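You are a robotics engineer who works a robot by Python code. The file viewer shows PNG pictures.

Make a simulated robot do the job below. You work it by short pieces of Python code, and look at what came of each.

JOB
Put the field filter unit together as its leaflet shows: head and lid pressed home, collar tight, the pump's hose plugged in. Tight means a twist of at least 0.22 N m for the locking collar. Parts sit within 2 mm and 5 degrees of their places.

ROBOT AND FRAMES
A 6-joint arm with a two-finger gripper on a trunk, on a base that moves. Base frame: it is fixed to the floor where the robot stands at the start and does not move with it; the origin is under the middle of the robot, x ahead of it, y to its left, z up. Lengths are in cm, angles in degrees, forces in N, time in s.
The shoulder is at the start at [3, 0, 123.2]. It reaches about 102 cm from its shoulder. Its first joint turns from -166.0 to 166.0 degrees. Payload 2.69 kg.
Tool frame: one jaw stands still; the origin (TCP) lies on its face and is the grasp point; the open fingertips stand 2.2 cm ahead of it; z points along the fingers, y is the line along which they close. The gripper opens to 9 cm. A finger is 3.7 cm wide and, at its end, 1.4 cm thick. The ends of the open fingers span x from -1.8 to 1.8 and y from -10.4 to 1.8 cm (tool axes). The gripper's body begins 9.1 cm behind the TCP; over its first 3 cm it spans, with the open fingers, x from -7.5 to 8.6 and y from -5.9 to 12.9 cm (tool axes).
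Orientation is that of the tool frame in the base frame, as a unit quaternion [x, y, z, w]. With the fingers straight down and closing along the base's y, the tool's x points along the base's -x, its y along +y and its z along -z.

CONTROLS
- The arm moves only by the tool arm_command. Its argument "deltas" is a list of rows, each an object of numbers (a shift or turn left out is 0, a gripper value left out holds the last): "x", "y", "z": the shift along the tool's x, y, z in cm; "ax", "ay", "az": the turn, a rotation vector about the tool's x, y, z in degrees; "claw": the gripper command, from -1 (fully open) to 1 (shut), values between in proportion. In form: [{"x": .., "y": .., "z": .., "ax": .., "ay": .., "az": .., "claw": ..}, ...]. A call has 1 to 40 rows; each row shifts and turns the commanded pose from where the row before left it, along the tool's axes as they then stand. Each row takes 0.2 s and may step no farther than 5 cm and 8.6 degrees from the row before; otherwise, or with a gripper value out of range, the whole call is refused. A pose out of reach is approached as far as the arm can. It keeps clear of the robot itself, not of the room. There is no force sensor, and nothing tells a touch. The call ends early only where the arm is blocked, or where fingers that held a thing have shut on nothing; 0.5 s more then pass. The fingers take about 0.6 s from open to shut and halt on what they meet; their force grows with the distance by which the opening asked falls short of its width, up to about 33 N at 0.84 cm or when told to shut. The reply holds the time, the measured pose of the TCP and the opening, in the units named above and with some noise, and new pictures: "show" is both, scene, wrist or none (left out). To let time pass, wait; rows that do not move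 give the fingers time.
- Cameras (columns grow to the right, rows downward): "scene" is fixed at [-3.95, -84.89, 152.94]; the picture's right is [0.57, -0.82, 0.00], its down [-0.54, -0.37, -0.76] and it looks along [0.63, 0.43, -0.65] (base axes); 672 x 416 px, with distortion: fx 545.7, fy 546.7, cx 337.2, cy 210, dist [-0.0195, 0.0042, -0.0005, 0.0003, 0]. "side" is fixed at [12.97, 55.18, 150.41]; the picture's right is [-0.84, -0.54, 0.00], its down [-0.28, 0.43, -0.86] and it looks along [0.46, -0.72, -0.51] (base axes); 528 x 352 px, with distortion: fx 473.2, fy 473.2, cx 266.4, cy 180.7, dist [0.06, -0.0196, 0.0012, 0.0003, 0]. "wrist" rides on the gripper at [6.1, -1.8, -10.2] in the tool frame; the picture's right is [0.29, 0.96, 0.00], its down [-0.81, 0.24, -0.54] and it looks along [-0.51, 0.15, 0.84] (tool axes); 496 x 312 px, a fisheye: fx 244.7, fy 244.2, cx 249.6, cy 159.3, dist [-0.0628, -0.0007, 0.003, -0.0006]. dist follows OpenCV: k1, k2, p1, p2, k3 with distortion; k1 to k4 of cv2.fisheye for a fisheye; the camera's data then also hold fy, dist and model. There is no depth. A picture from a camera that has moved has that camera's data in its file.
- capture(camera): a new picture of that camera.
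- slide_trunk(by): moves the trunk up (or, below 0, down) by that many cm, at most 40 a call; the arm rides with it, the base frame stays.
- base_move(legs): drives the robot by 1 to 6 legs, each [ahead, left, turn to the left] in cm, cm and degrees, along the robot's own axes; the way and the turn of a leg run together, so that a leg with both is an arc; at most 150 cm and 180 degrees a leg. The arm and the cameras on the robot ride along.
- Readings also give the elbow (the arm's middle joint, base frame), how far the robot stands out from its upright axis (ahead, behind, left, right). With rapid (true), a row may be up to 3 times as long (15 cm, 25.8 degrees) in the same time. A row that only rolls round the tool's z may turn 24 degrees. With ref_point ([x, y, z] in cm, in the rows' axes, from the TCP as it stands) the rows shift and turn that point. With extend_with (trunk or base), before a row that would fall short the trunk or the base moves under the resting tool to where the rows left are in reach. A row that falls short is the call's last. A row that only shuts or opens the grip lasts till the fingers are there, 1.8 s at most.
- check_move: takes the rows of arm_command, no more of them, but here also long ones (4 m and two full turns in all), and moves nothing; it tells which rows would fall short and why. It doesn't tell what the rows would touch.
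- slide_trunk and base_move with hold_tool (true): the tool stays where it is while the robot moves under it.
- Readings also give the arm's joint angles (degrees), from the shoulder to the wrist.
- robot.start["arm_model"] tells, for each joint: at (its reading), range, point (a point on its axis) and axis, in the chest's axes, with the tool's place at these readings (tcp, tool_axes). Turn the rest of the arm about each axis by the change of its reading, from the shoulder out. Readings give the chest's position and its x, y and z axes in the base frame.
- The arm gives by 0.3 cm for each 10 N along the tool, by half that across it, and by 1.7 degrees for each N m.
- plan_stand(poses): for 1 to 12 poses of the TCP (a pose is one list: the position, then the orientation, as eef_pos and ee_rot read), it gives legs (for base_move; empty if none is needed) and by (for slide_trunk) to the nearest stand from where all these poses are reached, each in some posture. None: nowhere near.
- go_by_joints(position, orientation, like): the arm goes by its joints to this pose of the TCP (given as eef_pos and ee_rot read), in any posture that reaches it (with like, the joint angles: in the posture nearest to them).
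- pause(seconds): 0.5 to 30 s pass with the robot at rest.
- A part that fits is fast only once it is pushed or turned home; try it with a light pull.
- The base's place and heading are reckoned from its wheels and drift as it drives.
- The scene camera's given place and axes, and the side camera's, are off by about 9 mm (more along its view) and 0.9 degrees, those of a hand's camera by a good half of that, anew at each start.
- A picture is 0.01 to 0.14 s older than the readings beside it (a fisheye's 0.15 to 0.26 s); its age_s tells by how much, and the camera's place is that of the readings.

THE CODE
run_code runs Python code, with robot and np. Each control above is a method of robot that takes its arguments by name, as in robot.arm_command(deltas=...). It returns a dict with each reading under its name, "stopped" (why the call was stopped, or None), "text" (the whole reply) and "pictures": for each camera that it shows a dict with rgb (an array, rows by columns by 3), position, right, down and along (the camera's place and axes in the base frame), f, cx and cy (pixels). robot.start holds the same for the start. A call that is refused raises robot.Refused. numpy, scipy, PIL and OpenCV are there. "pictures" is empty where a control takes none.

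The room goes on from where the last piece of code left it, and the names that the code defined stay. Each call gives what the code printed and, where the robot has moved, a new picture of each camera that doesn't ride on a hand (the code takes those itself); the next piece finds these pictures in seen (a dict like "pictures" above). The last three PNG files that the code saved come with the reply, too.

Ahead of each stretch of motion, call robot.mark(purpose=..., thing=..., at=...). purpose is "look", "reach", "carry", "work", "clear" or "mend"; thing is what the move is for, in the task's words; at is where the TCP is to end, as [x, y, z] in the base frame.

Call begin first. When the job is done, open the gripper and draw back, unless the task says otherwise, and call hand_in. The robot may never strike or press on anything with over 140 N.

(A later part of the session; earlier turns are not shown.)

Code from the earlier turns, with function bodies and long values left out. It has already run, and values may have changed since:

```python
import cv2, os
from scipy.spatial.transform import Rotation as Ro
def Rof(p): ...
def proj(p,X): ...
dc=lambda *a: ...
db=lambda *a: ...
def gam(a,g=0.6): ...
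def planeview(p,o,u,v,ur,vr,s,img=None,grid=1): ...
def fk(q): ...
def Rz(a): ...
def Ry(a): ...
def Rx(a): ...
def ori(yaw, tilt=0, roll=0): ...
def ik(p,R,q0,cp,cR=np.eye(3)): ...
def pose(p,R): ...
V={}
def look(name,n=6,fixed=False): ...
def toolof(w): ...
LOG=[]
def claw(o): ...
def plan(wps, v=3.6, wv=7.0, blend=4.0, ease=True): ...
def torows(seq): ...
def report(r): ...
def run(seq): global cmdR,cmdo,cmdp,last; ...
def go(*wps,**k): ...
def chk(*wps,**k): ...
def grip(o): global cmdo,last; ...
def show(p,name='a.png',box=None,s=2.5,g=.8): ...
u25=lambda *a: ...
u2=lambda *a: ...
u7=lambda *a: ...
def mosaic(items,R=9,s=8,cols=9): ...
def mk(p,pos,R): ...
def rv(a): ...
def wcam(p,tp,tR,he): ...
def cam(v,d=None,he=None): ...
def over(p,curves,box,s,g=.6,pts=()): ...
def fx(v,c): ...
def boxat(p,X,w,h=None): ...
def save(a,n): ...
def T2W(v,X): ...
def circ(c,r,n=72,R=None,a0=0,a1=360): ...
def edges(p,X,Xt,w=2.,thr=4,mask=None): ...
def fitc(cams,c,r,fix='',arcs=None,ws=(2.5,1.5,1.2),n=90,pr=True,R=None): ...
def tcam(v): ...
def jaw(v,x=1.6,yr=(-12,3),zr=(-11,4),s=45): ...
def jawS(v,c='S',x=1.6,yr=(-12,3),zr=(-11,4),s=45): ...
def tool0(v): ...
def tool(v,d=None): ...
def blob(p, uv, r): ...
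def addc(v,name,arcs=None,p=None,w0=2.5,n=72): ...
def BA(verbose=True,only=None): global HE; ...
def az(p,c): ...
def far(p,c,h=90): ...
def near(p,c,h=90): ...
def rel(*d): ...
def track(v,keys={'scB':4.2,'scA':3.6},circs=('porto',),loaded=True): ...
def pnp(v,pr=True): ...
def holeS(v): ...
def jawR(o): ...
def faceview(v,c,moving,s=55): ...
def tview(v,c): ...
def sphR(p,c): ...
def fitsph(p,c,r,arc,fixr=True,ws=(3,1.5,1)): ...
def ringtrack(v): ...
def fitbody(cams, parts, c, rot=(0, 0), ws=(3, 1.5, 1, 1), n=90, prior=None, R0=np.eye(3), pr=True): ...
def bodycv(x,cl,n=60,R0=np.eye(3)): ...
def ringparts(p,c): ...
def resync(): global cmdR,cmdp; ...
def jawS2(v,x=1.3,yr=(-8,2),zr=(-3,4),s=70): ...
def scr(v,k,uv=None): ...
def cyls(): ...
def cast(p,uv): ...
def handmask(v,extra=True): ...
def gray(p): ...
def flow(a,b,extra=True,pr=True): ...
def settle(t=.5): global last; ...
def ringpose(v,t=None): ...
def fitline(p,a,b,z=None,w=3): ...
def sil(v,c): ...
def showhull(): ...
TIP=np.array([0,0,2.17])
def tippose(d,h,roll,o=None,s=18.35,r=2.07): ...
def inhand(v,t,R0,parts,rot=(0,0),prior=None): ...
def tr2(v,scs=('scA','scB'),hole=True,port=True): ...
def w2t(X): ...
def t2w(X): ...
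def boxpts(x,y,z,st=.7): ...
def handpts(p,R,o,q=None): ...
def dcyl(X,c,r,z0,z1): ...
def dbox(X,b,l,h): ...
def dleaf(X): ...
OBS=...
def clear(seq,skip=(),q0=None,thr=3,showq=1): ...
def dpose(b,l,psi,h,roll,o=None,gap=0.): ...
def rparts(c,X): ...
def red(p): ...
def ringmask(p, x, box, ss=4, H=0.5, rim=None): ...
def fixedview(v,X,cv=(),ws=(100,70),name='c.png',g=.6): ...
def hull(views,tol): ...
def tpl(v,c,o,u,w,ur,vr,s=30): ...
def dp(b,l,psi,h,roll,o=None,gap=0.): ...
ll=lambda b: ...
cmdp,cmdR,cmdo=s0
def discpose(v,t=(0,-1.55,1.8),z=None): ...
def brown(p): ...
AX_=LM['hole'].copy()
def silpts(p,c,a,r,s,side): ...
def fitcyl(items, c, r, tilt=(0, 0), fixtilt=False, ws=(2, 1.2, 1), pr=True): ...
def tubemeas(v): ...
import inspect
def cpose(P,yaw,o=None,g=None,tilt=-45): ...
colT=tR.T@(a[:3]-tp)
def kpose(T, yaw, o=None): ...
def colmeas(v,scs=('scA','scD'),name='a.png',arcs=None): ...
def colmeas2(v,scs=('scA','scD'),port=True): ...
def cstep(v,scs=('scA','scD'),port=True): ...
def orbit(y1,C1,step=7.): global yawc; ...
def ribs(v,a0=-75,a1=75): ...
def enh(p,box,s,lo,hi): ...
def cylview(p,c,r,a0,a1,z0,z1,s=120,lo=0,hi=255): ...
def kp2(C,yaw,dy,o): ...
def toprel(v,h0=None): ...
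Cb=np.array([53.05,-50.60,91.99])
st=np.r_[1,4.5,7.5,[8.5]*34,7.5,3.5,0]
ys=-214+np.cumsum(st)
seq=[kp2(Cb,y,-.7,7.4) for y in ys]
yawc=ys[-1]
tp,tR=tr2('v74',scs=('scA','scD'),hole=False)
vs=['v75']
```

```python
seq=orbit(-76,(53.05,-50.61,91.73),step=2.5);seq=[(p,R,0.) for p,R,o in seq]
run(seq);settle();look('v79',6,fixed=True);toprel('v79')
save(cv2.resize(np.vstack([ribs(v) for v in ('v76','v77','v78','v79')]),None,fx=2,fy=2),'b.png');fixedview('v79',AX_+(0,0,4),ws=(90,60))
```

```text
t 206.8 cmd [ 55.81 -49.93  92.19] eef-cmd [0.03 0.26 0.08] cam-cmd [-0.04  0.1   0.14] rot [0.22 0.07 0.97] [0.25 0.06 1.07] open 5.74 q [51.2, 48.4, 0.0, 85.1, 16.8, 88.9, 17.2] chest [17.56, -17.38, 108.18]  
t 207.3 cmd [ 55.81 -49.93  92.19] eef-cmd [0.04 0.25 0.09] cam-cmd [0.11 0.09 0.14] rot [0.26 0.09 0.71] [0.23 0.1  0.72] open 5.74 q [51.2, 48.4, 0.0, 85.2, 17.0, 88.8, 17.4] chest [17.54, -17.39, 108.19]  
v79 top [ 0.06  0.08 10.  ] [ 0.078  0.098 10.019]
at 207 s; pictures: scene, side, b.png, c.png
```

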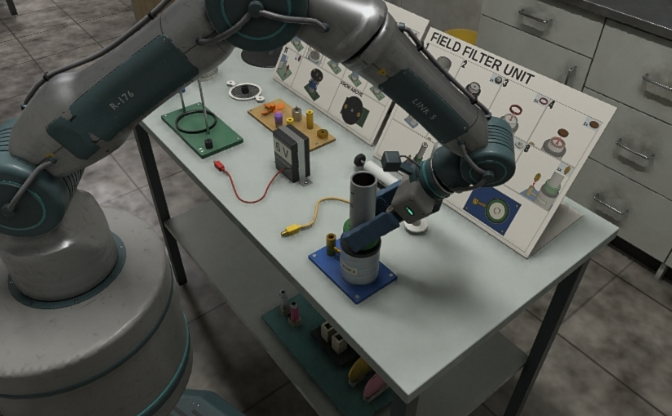

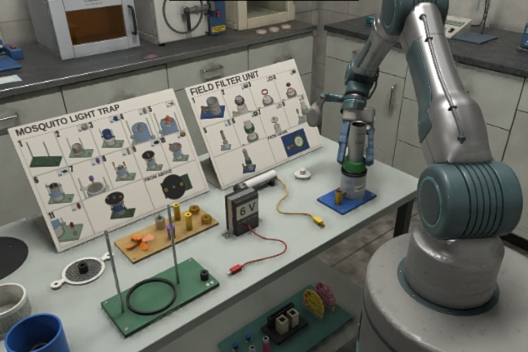

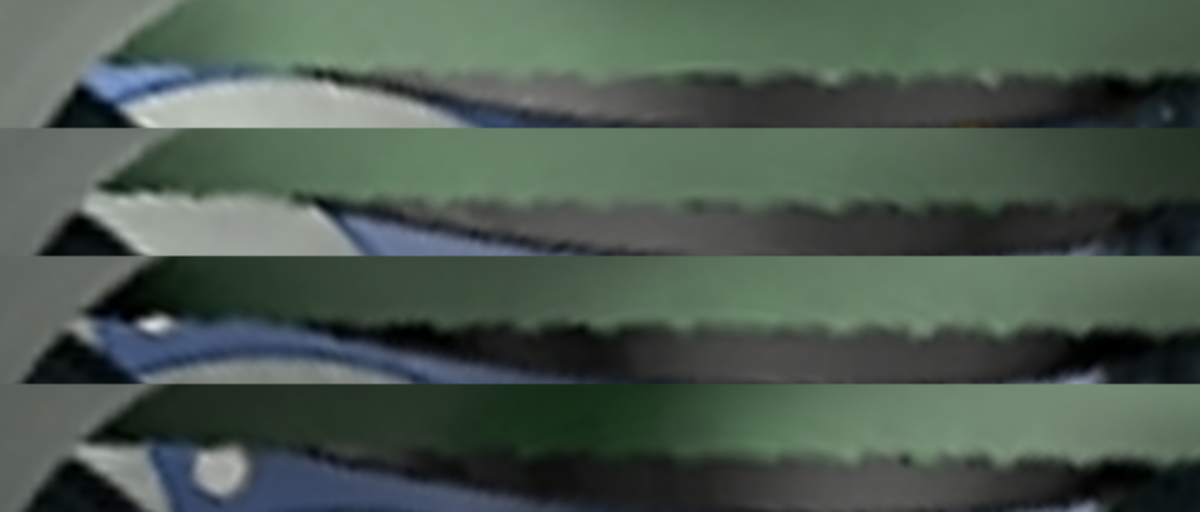

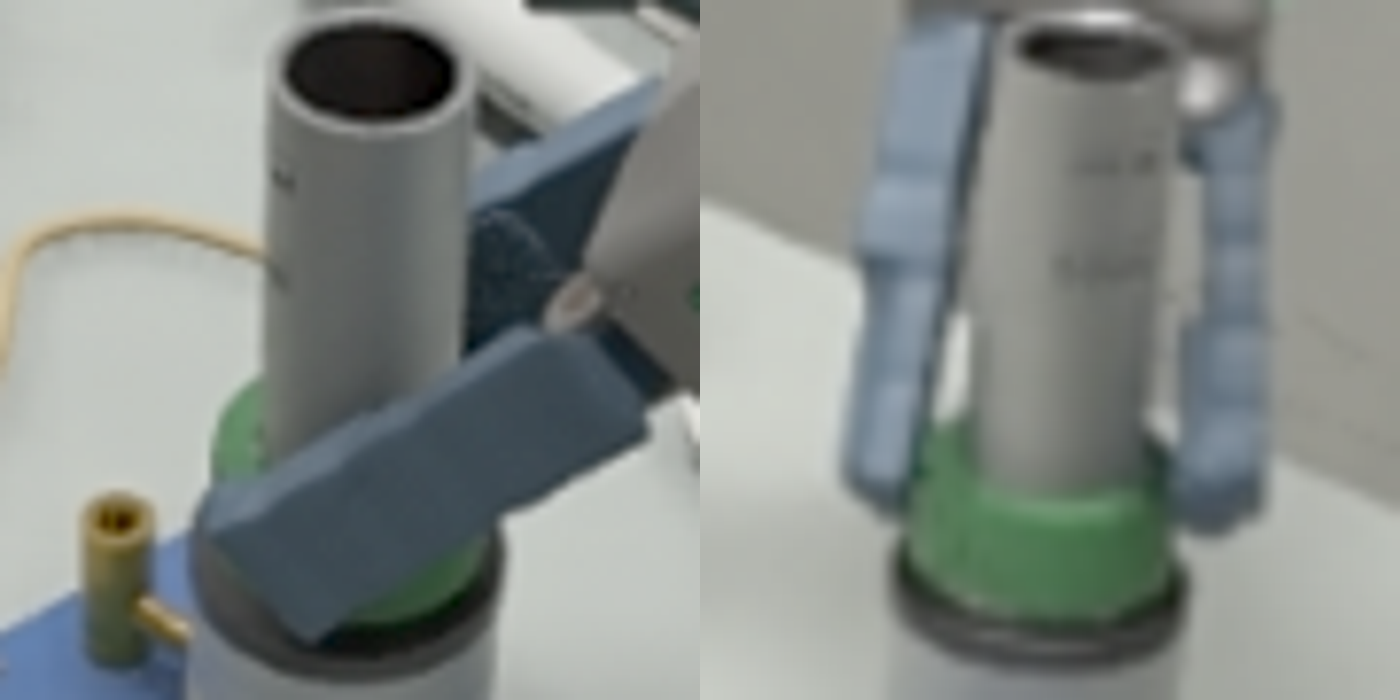

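```python
run(orbit(-91,(53.05,-50.61,91.73),step=2.5));settle();look('v80',6,fixed=True);toprel('v80')
save(cv2.resize(np.vstack([ribs(v) for v in ('v77','v78','v79','v80')]),None,fx=2,fy=2),'b.png')
save(np.vstack([cylview(fx(v,'D'),(53.05,-50.47,0),2.0,30,190,95,100.5,40,60,170) for v in('v69','v77','v78','v79','v80')]).repeat(4,1),'a.png');fixedview('v80',AX_+(0,0,4),ws=(90,60))
```

```text
t 209.2 cmd [ 55.89 -50.67  92.19] eef-cmd [-0.09  0.12  0.15] cam-cmd [0.14 0.18 0.18] rot [ 0.44 -0.13  1.3 ] [ 0.37 -0.18  1.31] open 5.74 q [55.0, 46.9, 0.0, 88.6, 24.2, 84.6, 23.7] chest [17.55, -17.37, 108.18]  
t 209.7 cmd [ 55.89 -50.67  92.19] eef-cmd [-0.09  0.1   0.15] cam-cmd [-0.05  0.07  0.21] rot [0.41 0.03 0.93] [ 0.31 -0.07  0.8 ] open 5.74 q [55.2, 46.8, 0.0, 88.8, 24.5, 84.4, 23.8] chest [17.54, -17.37, 108.19]  
v80 top [ 0.03  0.12 10.04] [ 0.033  0.127 10.022]
at 210 s; pictures: scene, side, b.png, a.png, c.png
```

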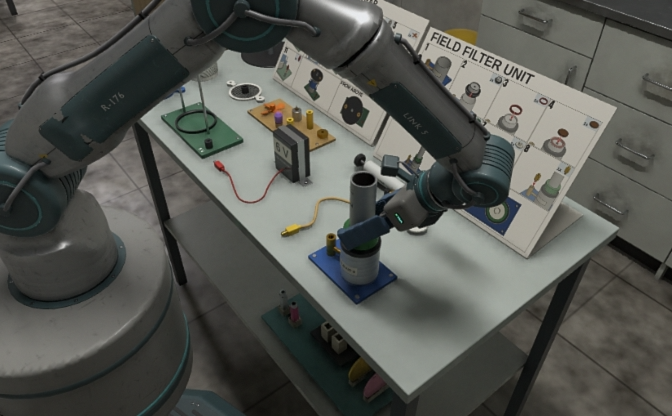

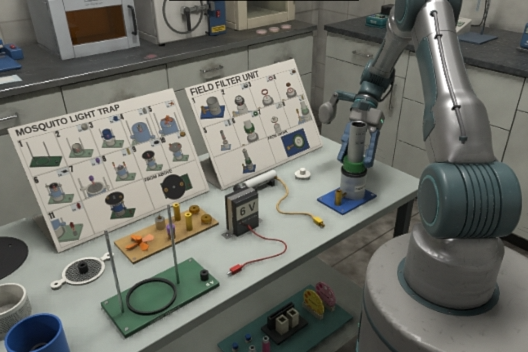

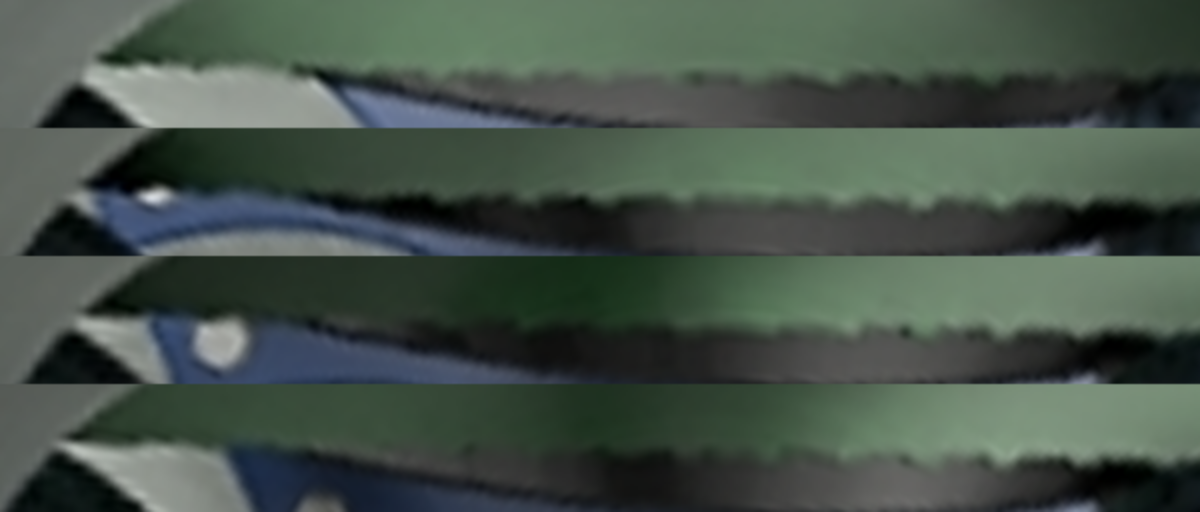

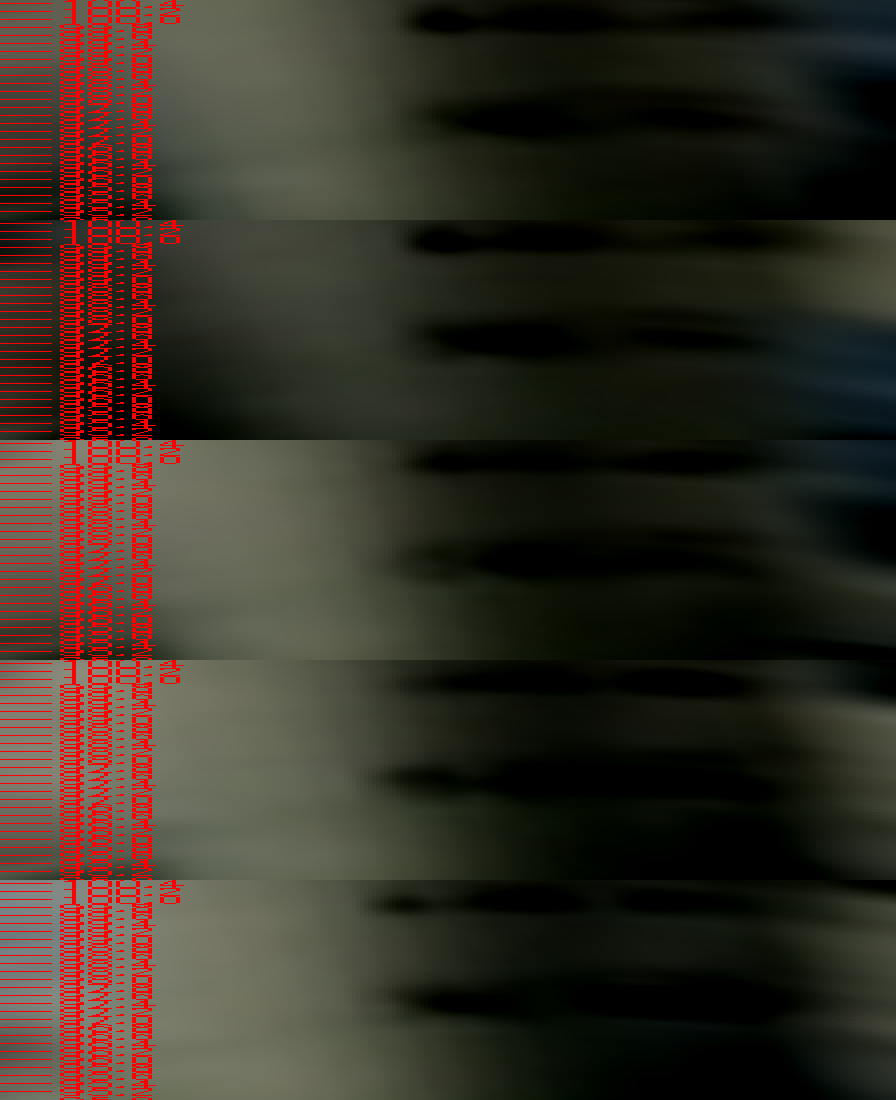

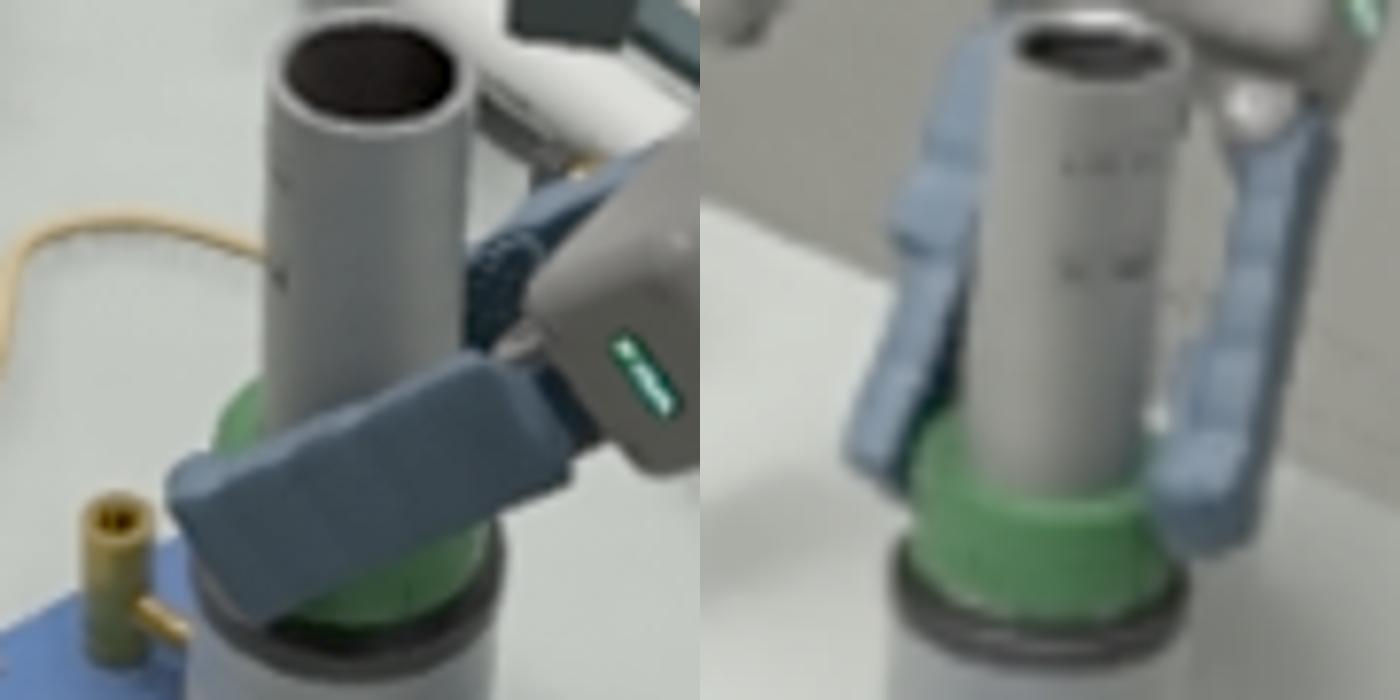

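```python
run(orbit(-106,(53.05,-50.61,91.74),step=2.5));settle();look('v81',6,fixed=True);toprel('v81')
save(cv2.resize(np.vstack([ribs(v) for v in ('v77','v78','v79','v80','v81')]),None,fx=2,fy=2),'b.png')
fixedview('v81',AX_+(0,0,4),ws=(90,60))
```

```text
t 211.6 cmd [ 55.78 -51.4   92.2 ] eef-cmd [0.07 0.21 0.05] cam-cmd [0.06 0.16 0.17] rot [ 0.42 -0.04  2.38] [ 0.36 -0.06  2.39] open 5.74 q [58.5, 44.6, 0.0, 93.4, 31.1, 79.0, 29.0] chest [17.55, -17.39, 108.19]  
t 212.1 cmd [ 55.78 -51.4   92.2 ] eef-cmd [0.05 0.17 0.04] cam-cmd [0.09 0.08 0.16] rot [0.43 0.05 1.72] [ 0.41 -0.07  1.78] open 5.74 q [58.6, 44.5, 0.0, 93.7, 31.5, 78.7, 29.2] chest [17.56, -17.4, 108.19]  
v81 top [-0.03  0.12 10.08] [-0.024  0.106 10.051]
at 212 s; pictures: scene, side, b.png, c.png
```

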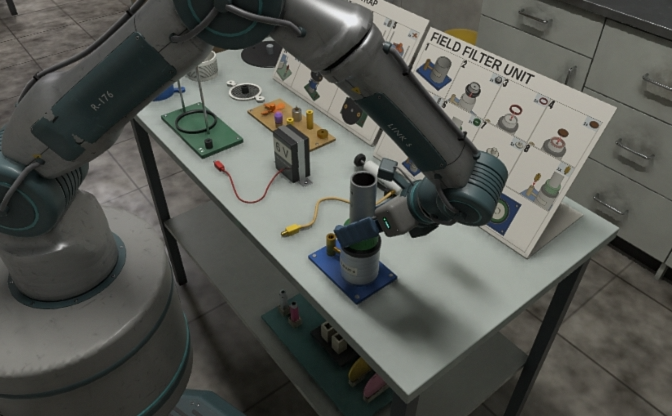

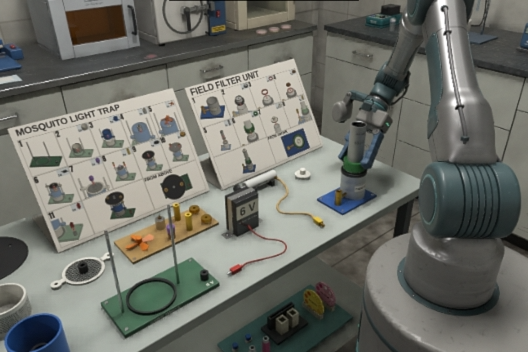

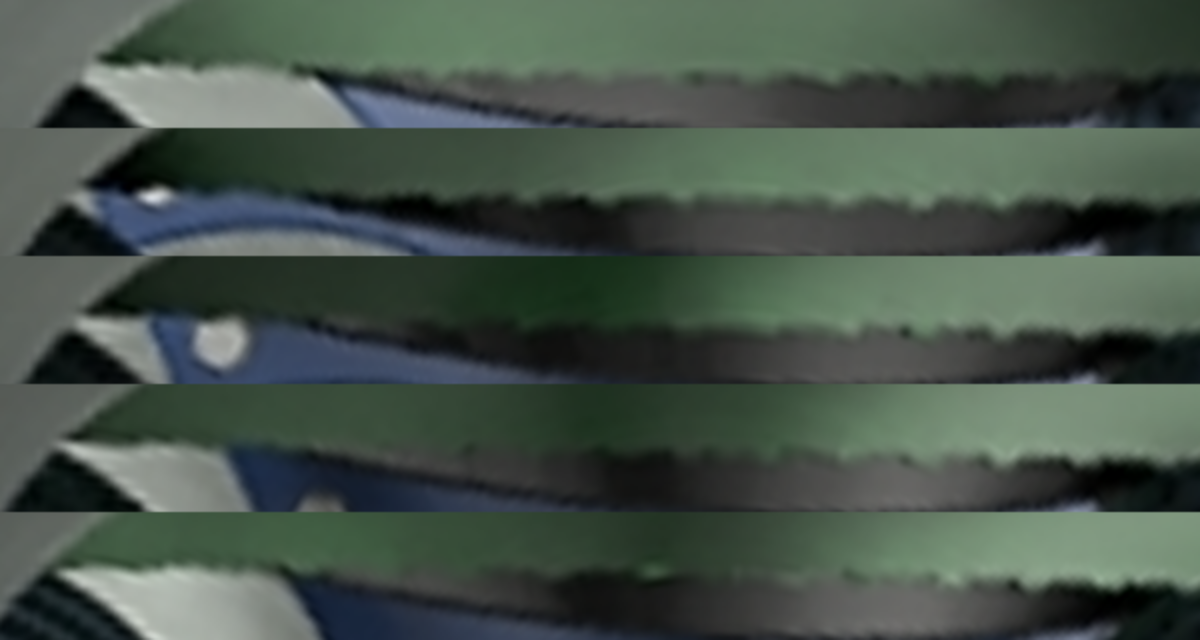

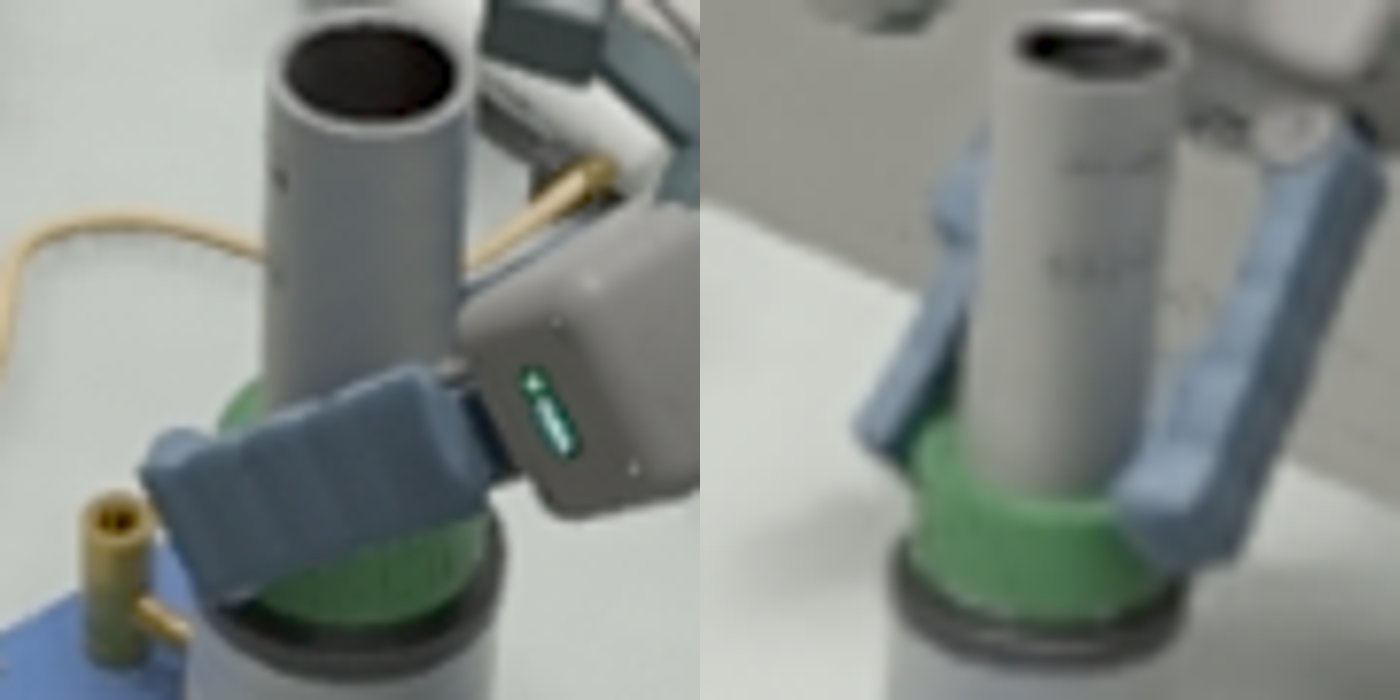

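```python
Lk=np.array([69.85,-52.78,82.6])
vs=['v44','v54','v60','v61','v70','v80','v81','v43']
cs=[cam(v) for v in vs]+[fx('v52','S'),fx('v61','D')]
ims=[]
for c in cs:
    w=int(np.linalg.norm(proj(c,Lk+(0,0,0))[0]-proj(c,Lk+np.array(c['right'])*7.5)[0]))
    ims.append(cv2.resize(over(c,[circ(Lk,.8),circ(Lk-(0,0,1.4),2.33)],boxat(c,Lk-(0,0,1),w),360/w,1.3),(360,360)))
save(np.vstack([np.hstack(ims[:5]),np.hstack(ims[5:])]),'a.png')
```

```text
at 212 s; pictures: a.png
```

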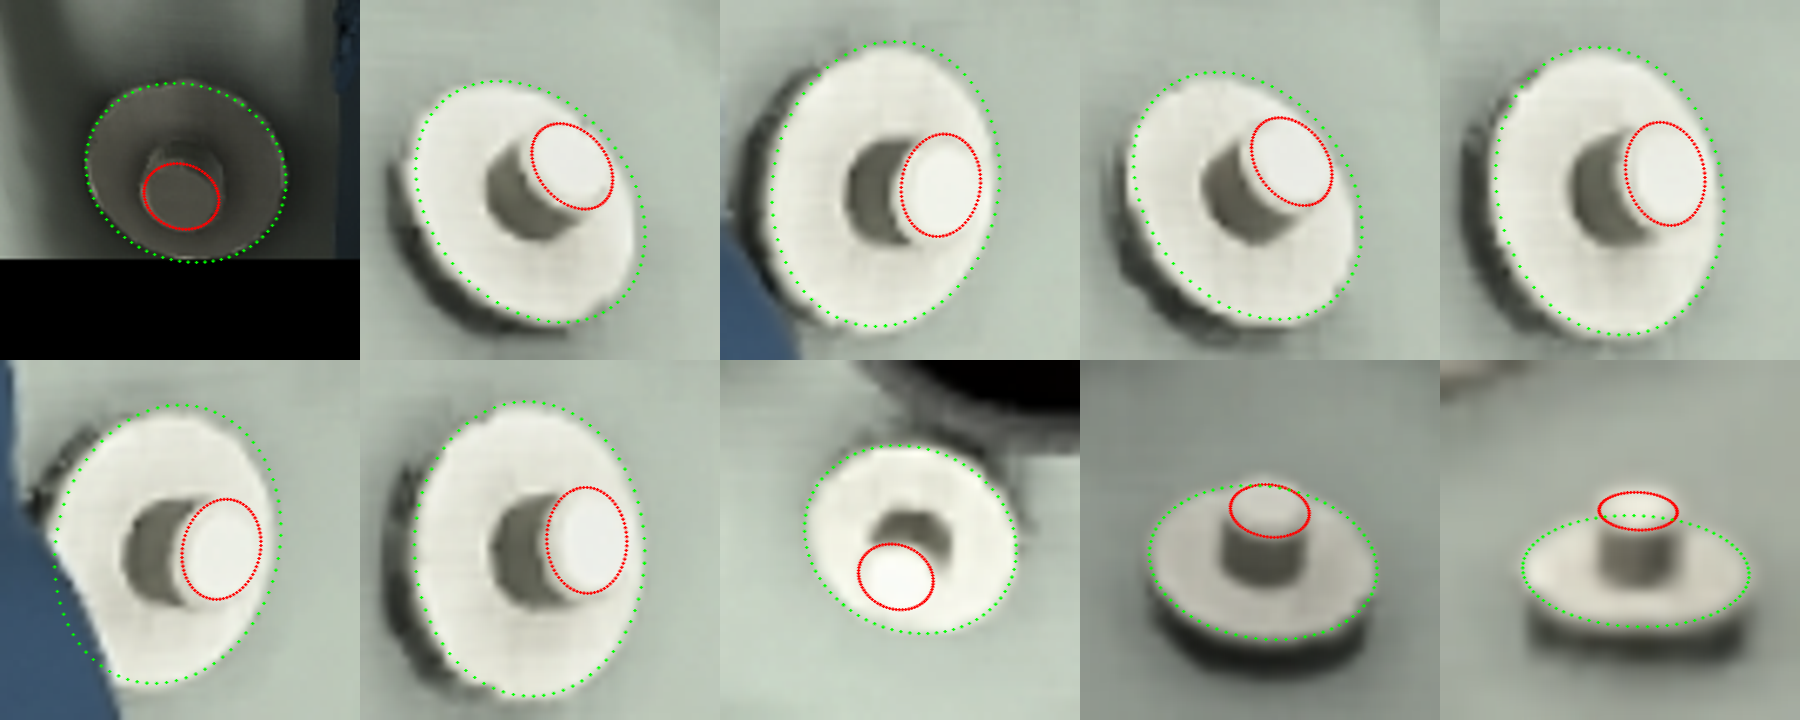

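```python
Ld=np.array([69.82,-52.82,81.15])
def farc(c,C,h=70):
    a=np.degrees(np.arctan2(*(C[:2]-np.array(c['position'])[:2])[::-1]));return (a-h,a+h)
cs2=[cam(v) for v in ['v44','v54','v60','v61','v70','v81']]+[fx('v52','S')]
Lf=fitc(cs2,Ld,2.3,arcs=[farc(c,Ld,85) for c in cs2])
nr=lambda c,C,h:tuple(np.array(farc(c,C,h))+180)
Kb=fitc(cs2[1:],np.r_[Lf[:2],81.1],.87,fix='xy',arcs=[nr(c,Ld,75) for c in cs2[1:]],ws=(1.5,1,1))
Ln=fitc(cs2[1:]+[fx('v61','D')],np.r_[Lf[:2],81.0],Lf[3],fix='xyr',arcs=[nr(c,Ld,50) for c in cs2[1:]+[fx('v61','D')]],ws=(1.5,1,1))
S_=fx('v52','S');D_=fx('v61','D')
save(np.hstack([cylview(c,np.r_[Lf[:2],0],Lf[3],*nr(c,Ld,40),79.6,81.8,130,0,255) for c in (cam('v61'),cam('v81'),cam('v45'),S_,D_)]),'a.png')
save(np.hstack([enh(V['v45'],(140,260,235,312),10,40,170)]),'b.png')
```

```text
fit [ 69.811 -52.848  81.062   2.355] mad 0.33 n [34, 30, 43, 39, 43, 43, 43]
fit [ 69.811 -52.848  81.195   0.88 ] mad 0.25 n [22, 38, 27, 38, 38, 38]
fit [ 69.811 -52.848  81.093   2.355] mad 0.26 n [21, 19, 24, 25, 25, 25, 25]
at 212 s; pictures: b.png
```

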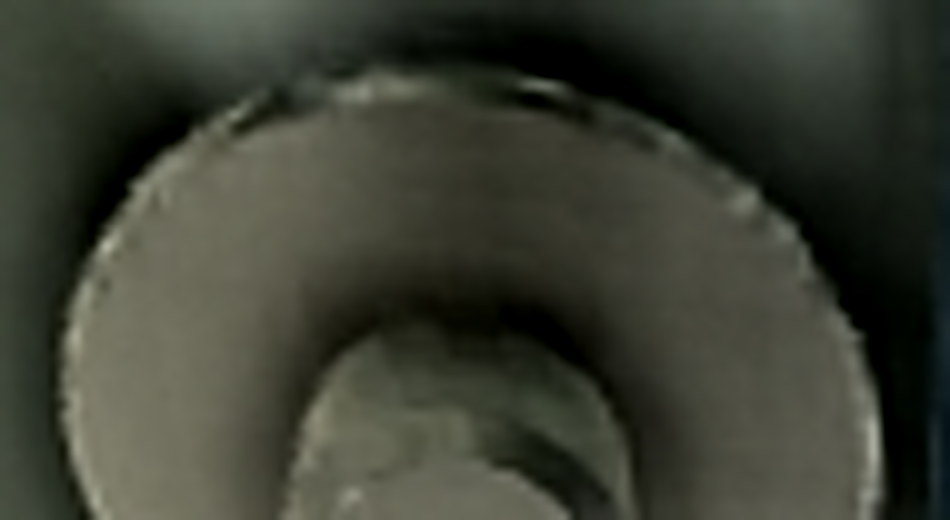

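```python
save(np.hstack([cylview(c,np.r_[Lf[:2],0],Lf[3],*nr(c,Ld,30),79.4,81.8,130,0,230) for c in (cam('v61'),cam('v81'),cam('v45'),S_,D_)]),'a.png')
def avgim(vs,c):
    q=dict(fx(vs[0],c));q['f32']=np.mean([V[v][c]['f32'] for v in vs],0);q['rgb']=np.clip(q['f32'],0,255).astype(np.uint8);return q
Sa=avgim(['v50','v51','v52','v55','v56','v64','v65'],'S');Da=avgim(['v54','v55','v61','v62','v63','v64'],'D')
save(np.hstack([enh(Sa,boxat(Sa,Ld,36),20,20,200),enh(Da,boxat(Da,Ld,24),30,20,220)]),'b.png')
show(V['v61'],'c.png',(420,10,496,110),9,g=1.2)
```

```text
at 212 s; pictures: a.png, b.png, c.png
```

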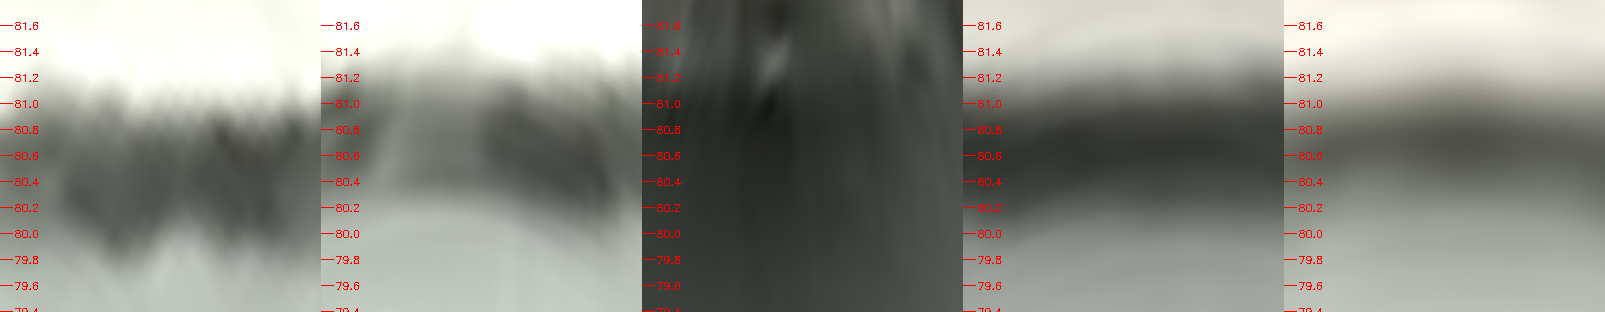

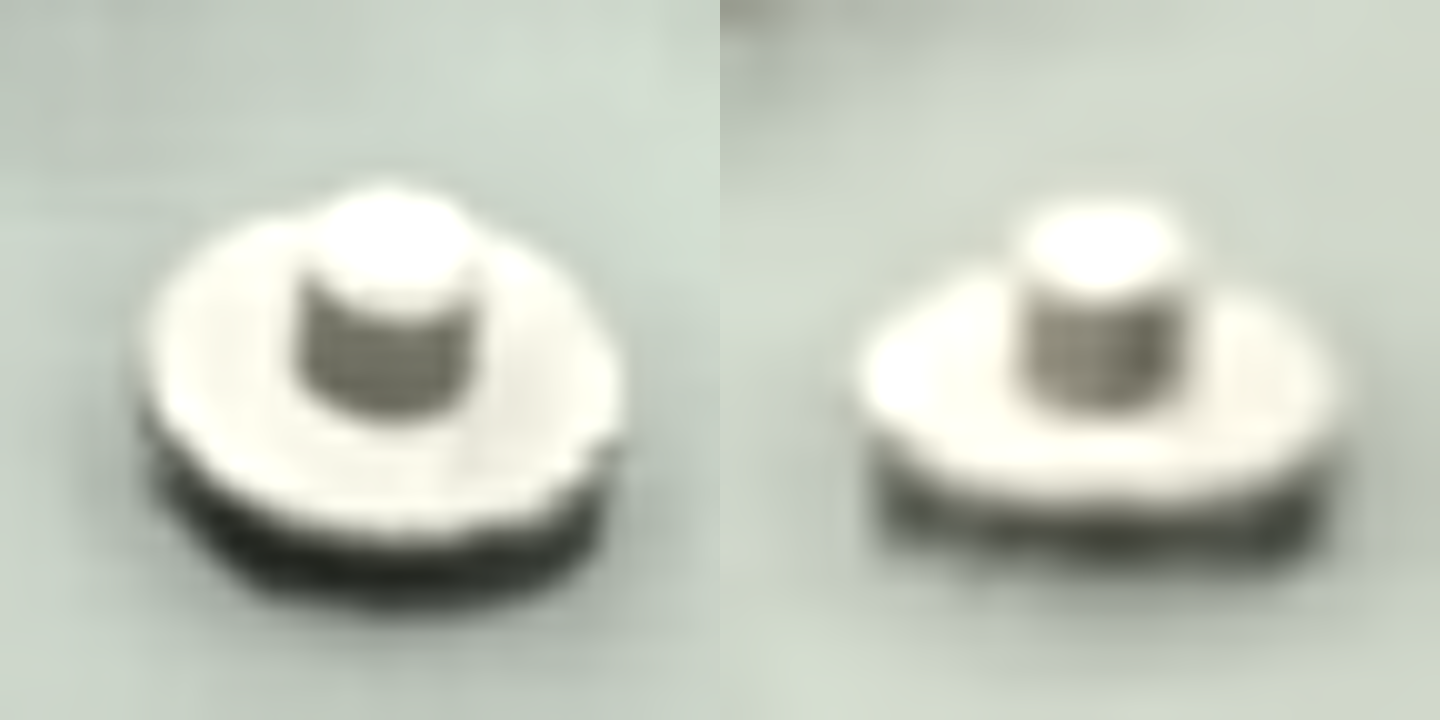

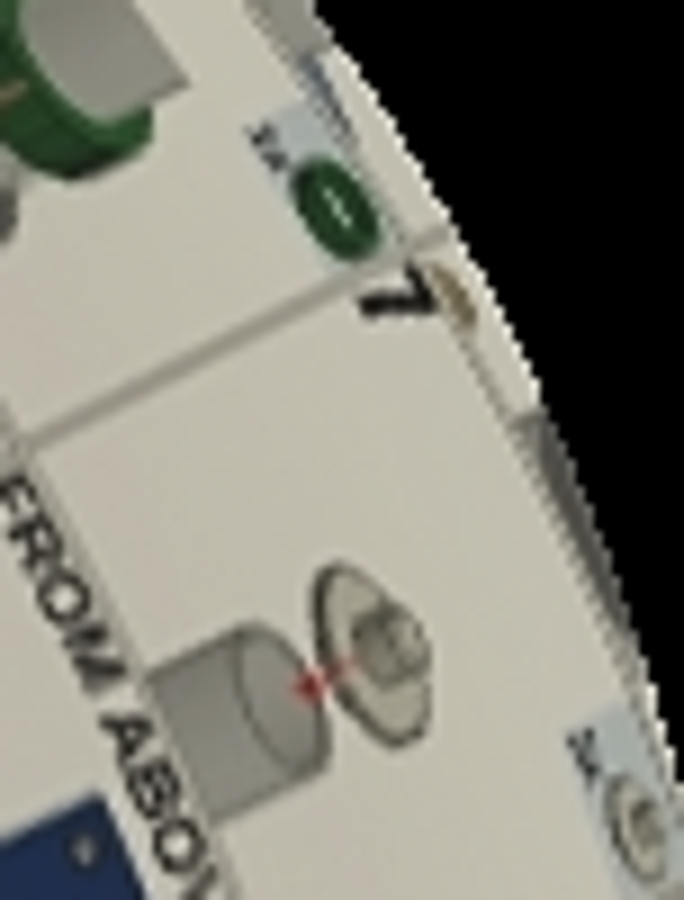

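```python
print(TIP)
LC=np.array([69.81,-52.84,80.13])
def lpose(C,yaw,gap,h,o,roll=-5):
    R=ori(yaw,0,roll);ey=Rz(yaw)@np.array([0,1,0.]);return (np.array(C)+ey*(2.33+.085+gap)+(0,0,h)-R@np.array([0,0,2.17]),R,o)
YL=-55
OBS['collar']=lambda X:dcyl(X,AX_,2.95,89.2,91.7)
C0=cmdp+cmdR@colT
out=Rz(-100)@np.array([1,0,0.])
w1=kp2(C0+(0,0,.3),-106,-.6,7.3);w2=kp2(C0+out*6.5+(0,0,1.5),-104,-.6,7.2)
pre=lpose(LC,YL,.45,3.2,5.7)
w3=((w2[0]+pre[0])/2+(1.5,-2.5,2),ori(-82,-24,-2),6.5)
seq=plan([w1],v=.8)+[]
sv=(cmdp.copy(),cmdR.copy(),cmdo);cmdp,cmdR,cmdo=w1
seq+=plan([w2,w3,pre],v=2.8,wv=6,blend=3);cmdp,cmdR,cmdo=sv
Q=clear(seq,thr=3.5);print(robot.check_move(deltas=torows(seq))['text'])
for p,R,o in seq[:8]:
    d=handpts(p,R,o);print({k:round(float(min(OBS[n](d[k]).min() for n in('collar','tube','cup'))),2) for k in('fix','jaw','cam')})
```

```text
[0.   0.   2.17]
  n 16 close: {'fix/cup': (0.91, 0), 'fix/boss': (1.0, 0), 'fix/tube': (1.47, 0), 'fix/collar': (0.52, 0), 'body/tube': (2.72, 0), 'cam/tube': (1.96, 0), 'jaw/cup': (1.75, 0), 'jaw/boss': (1.27, 0), 'jaw/tube': (0.9, 0), 'jaw/collar': (0.68, 0), 'fix/lid': (0.7, 15), 'att/leaf': (2.67, 15), 'fix/pump': (1.02, 15), 'jaw/lid': (1.07, 15), 'fix/table': (3.17, 15), 'jaw/table': (3.27, 15)}
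  qend [36. 46. 89.  7. 43. 14.] min [36. 45. 74.  7. 43. 14.] max [61. 50. 93. 32. 86. 31.] maxstep [3. 2. 5. 3. 5. 3.]
every row is in reach
{'fix': 0.52, 'jaw': 0.68, 'cam': 1.96}
{'fix': 0.65, 'jaw': 0.86, 'cam': 3.09}
{'fix': 1.47, 'jaw': 1.91, 'cam': 5.31}
{'fix': 2.8, 'jaw': 2.6, 'cam': 6.62}
{'fix': 3.77, 'jaw': 2.22, 'cam': 6.31}
{'fix': 4.95, 'jaw': 1.63, 'cam': 5.69}
{'fix': 6.36, 'jaw': 1.93, 'cam': 5.52}
{'fix': 7.64, 'jaw': 2.7, 'cam': 5.84}
at 212 s; pictures: scene, side
```

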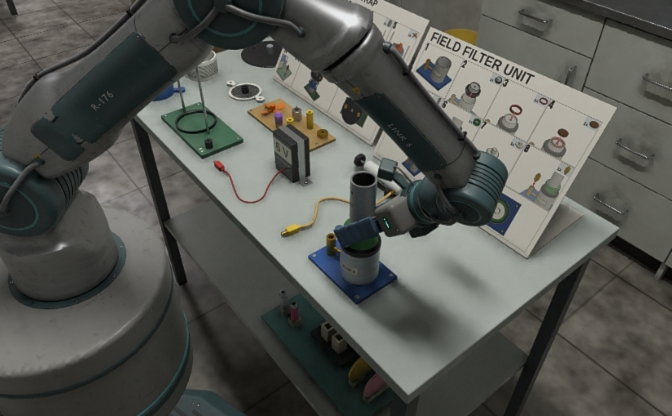

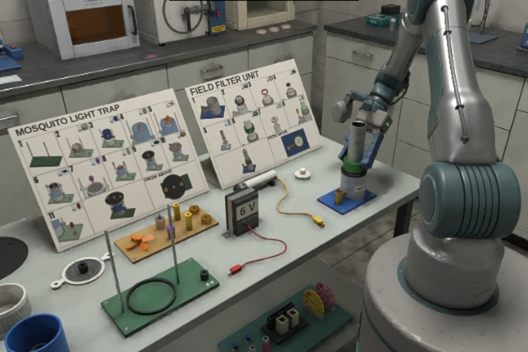

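```python
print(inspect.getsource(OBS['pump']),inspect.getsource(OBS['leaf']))
save(np.hstack([planeview(cam(v),(0,0,z),(1,0,0),(0,-1,0),(64,90),(28,62),24,grid=2) for v,z in(('v60',82.5),('v78',82.5))]),'a.png')
for y in (-55,-35,-20,0,15):
    print(y);clear([lpose(LC,y,.15,0.03,5.5)],skip=('lid','table'),thr=7,showq=0)
```

```text
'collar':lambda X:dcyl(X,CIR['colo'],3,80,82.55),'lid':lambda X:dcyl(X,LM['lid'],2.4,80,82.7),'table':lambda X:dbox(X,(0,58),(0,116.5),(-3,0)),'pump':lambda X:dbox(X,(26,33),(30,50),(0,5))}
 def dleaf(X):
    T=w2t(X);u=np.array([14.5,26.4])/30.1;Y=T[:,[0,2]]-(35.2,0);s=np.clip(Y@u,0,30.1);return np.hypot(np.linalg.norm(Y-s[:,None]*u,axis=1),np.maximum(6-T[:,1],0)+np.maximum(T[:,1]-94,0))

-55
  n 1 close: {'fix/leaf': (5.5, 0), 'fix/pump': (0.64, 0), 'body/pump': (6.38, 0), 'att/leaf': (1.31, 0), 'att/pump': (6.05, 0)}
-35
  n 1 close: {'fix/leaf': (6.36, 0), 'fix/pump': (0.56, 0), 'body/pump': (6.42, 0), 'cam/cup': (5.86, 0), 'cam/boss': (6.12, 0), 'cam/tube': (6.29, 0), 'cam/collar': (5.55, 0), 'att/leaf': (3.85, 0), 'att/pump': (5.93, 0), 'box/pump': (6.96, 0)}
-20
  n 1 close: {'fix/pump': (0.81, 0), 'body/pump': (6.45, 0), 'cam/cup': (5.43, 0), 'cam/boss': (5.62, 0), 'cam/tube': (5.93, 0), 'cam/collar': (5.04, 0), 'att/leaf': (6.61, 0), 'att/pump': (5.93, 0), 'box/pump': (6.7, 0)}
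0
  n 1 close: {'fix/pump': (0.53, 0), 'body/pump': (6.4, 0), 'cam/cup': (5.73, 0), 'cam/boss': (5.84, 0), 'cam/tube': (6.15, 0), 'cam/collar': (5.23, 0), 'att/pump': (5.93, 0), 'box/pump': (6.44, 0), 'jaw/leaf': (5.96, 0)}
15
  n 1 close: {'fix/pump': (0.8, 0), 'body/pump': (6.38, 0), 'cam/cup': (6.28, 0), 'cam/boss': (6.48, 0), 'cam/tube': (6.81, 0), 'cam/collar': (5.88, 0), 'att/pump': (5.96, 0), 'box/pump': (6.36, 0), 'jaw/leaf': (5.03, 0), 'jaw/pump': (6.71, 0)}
at 212 s; pictures: a.png
```

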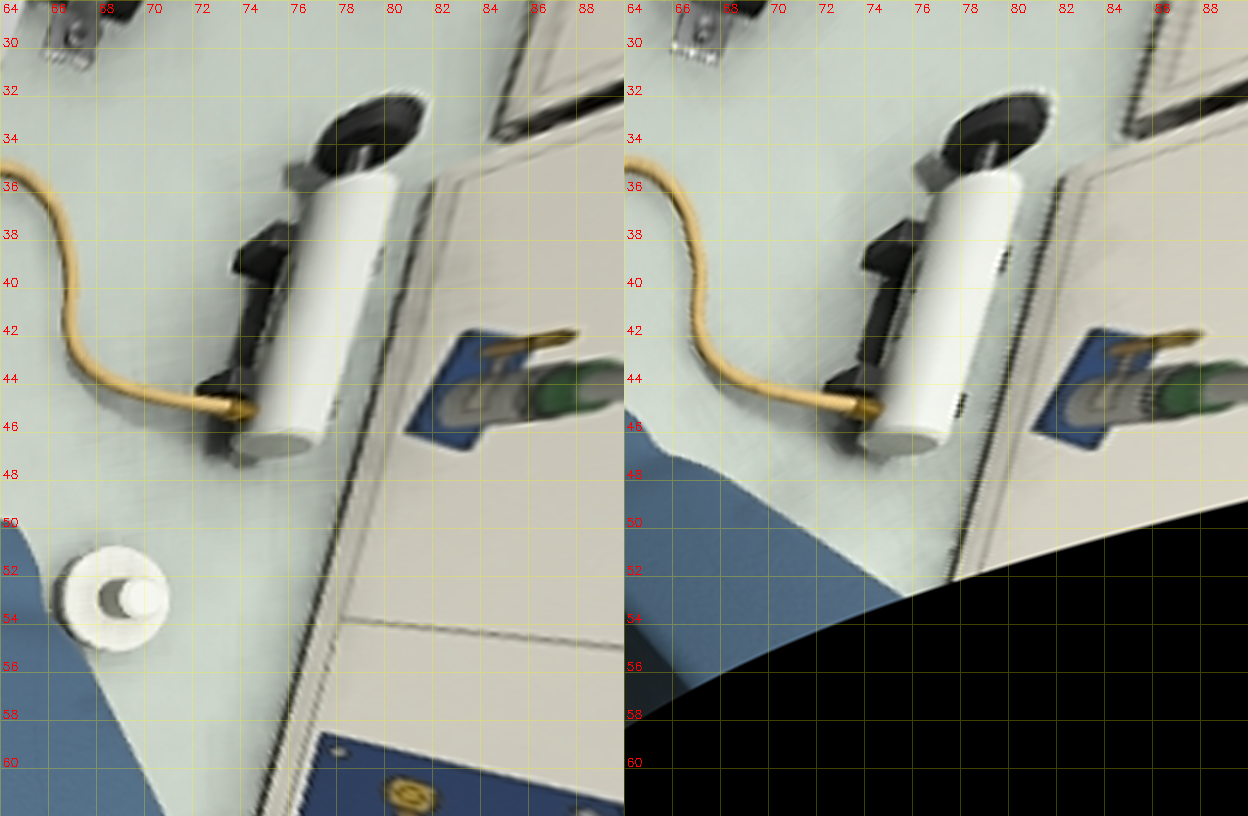

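```python
YL=-20
pre=lpose(LC,YL,.45,3.0,5.7)
w2=kp2(C0+out*7+(0,0,1.5),-103,-.6,7.2)
w3=((w2[0]+pre[0])/2+(3,-3.5,2),ori(-66,-24,-2),6.5)
seq0=plan([w1],v=.8)
sv=(cmdp.copy(),cmdR.copy(),cmdo);cmdp,cmdR,cmdo=w1
seq=seq0+plan([w2,w3,pre],v=2.8,wv=7,blend=3);cmdp,cmdR,cmdo=sv
Q=clear(seq[3:],thr=4.5)
ok=min(min(OBS[n](handpts(*s)[k]).min() for n in('collar','tube','cup') for k in('fix','jaw','cam','body')) for s in seq[3:]);print(ok)
assert ok>1.6
robot.mark(purpose='clear',thing='locking collar',at=list(map(float,w2[0])))
grip(7.0)
robot.mark(purpose='reach',thing='lid',at=list(map(float,lpose(LC,YL,.12,0,5.3)[0])))
run(seq);settle();look('v82',8,fixed=True);show(V['v82'],'a.png');fixedview('v82',LC+(0,0,3),ws=(90,60));fixedview('v82',AX_+(0,0,3),ws=(110,80),name='b.png')
```

```text
n 15 close: {'fix/cup': (4.12, 0), 'fix/boss': (3.78, 0), 'fix/tube': (3.58, 0), 'fix/collar': (2.95, 0), 'jaw/cup': (4.05, 3), 'jaw/boss': (3.59, 2), 'jaw/tube': (3.29, 0), 'jaw/collar': (2.87, 2), 'att/leaf': (3.92, 7), 'fix/lid': (0.54, 14), 'fix/pump': (1.15, 14), 'jaw/lid': (0.95, 14), 'fix/table': (2.97, 14), 'jaw/table': (3.07, 14)}
  qend [ 36.  46.  90.   7.  45. -20.] min [ 36.  46.  67.   7.  45. -20.] max [61. 54. 90. 28. 87. 31.] maxstep [3. 1. 4. 3. 5. 5.]
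2.8656095032428164
t 212.6 cmd [ 55.78 -51.4   92.2 ] eef-cmd [ 0.02  0.24 -0.23] cam-cmd [0.   0.2  0.02] rot [ 0.24 -0.16  0.37] [ 0.11 -0.09  0.24] open 7.04 q [58.8, 44.2, 0.0, 94.7, 32.3, 77.5, 29.4] chest [17.52, -17.46, 108.09]  
t 216.7 cmd [ 70.73 -50.33  85.29] eef-cmd [ 0.19  0.13 -0.1 ] cam-cmd [ 0.21  0.08 -0.08] rot [-0.03 -0.17  0.16] [ 0.13 -0.08  0.06] open 5.84 q [35.5, 46.0, 0.0, 90.6, 7.1, 44.7, -20.4] chest [17.7, -17.44, 108.21]  
t 217.2 cmd [ 70.73 -50.33  85.29] eef-cmd [ 0.06  0.1  -0.21] cam-cmd [ 0.04  0.1  -0.05] rot [ 0.22 -0.09  0.06] [ 0.16 -0.19 -0.07] open 5.84 q [35.6, 46.0, 0.0, 90.7, 7.1, 44.6, -20.3] chest [17.71, -17.44, 108.21]
at 217 s; pictures: scene, side, a.png, c.png, b.png
```

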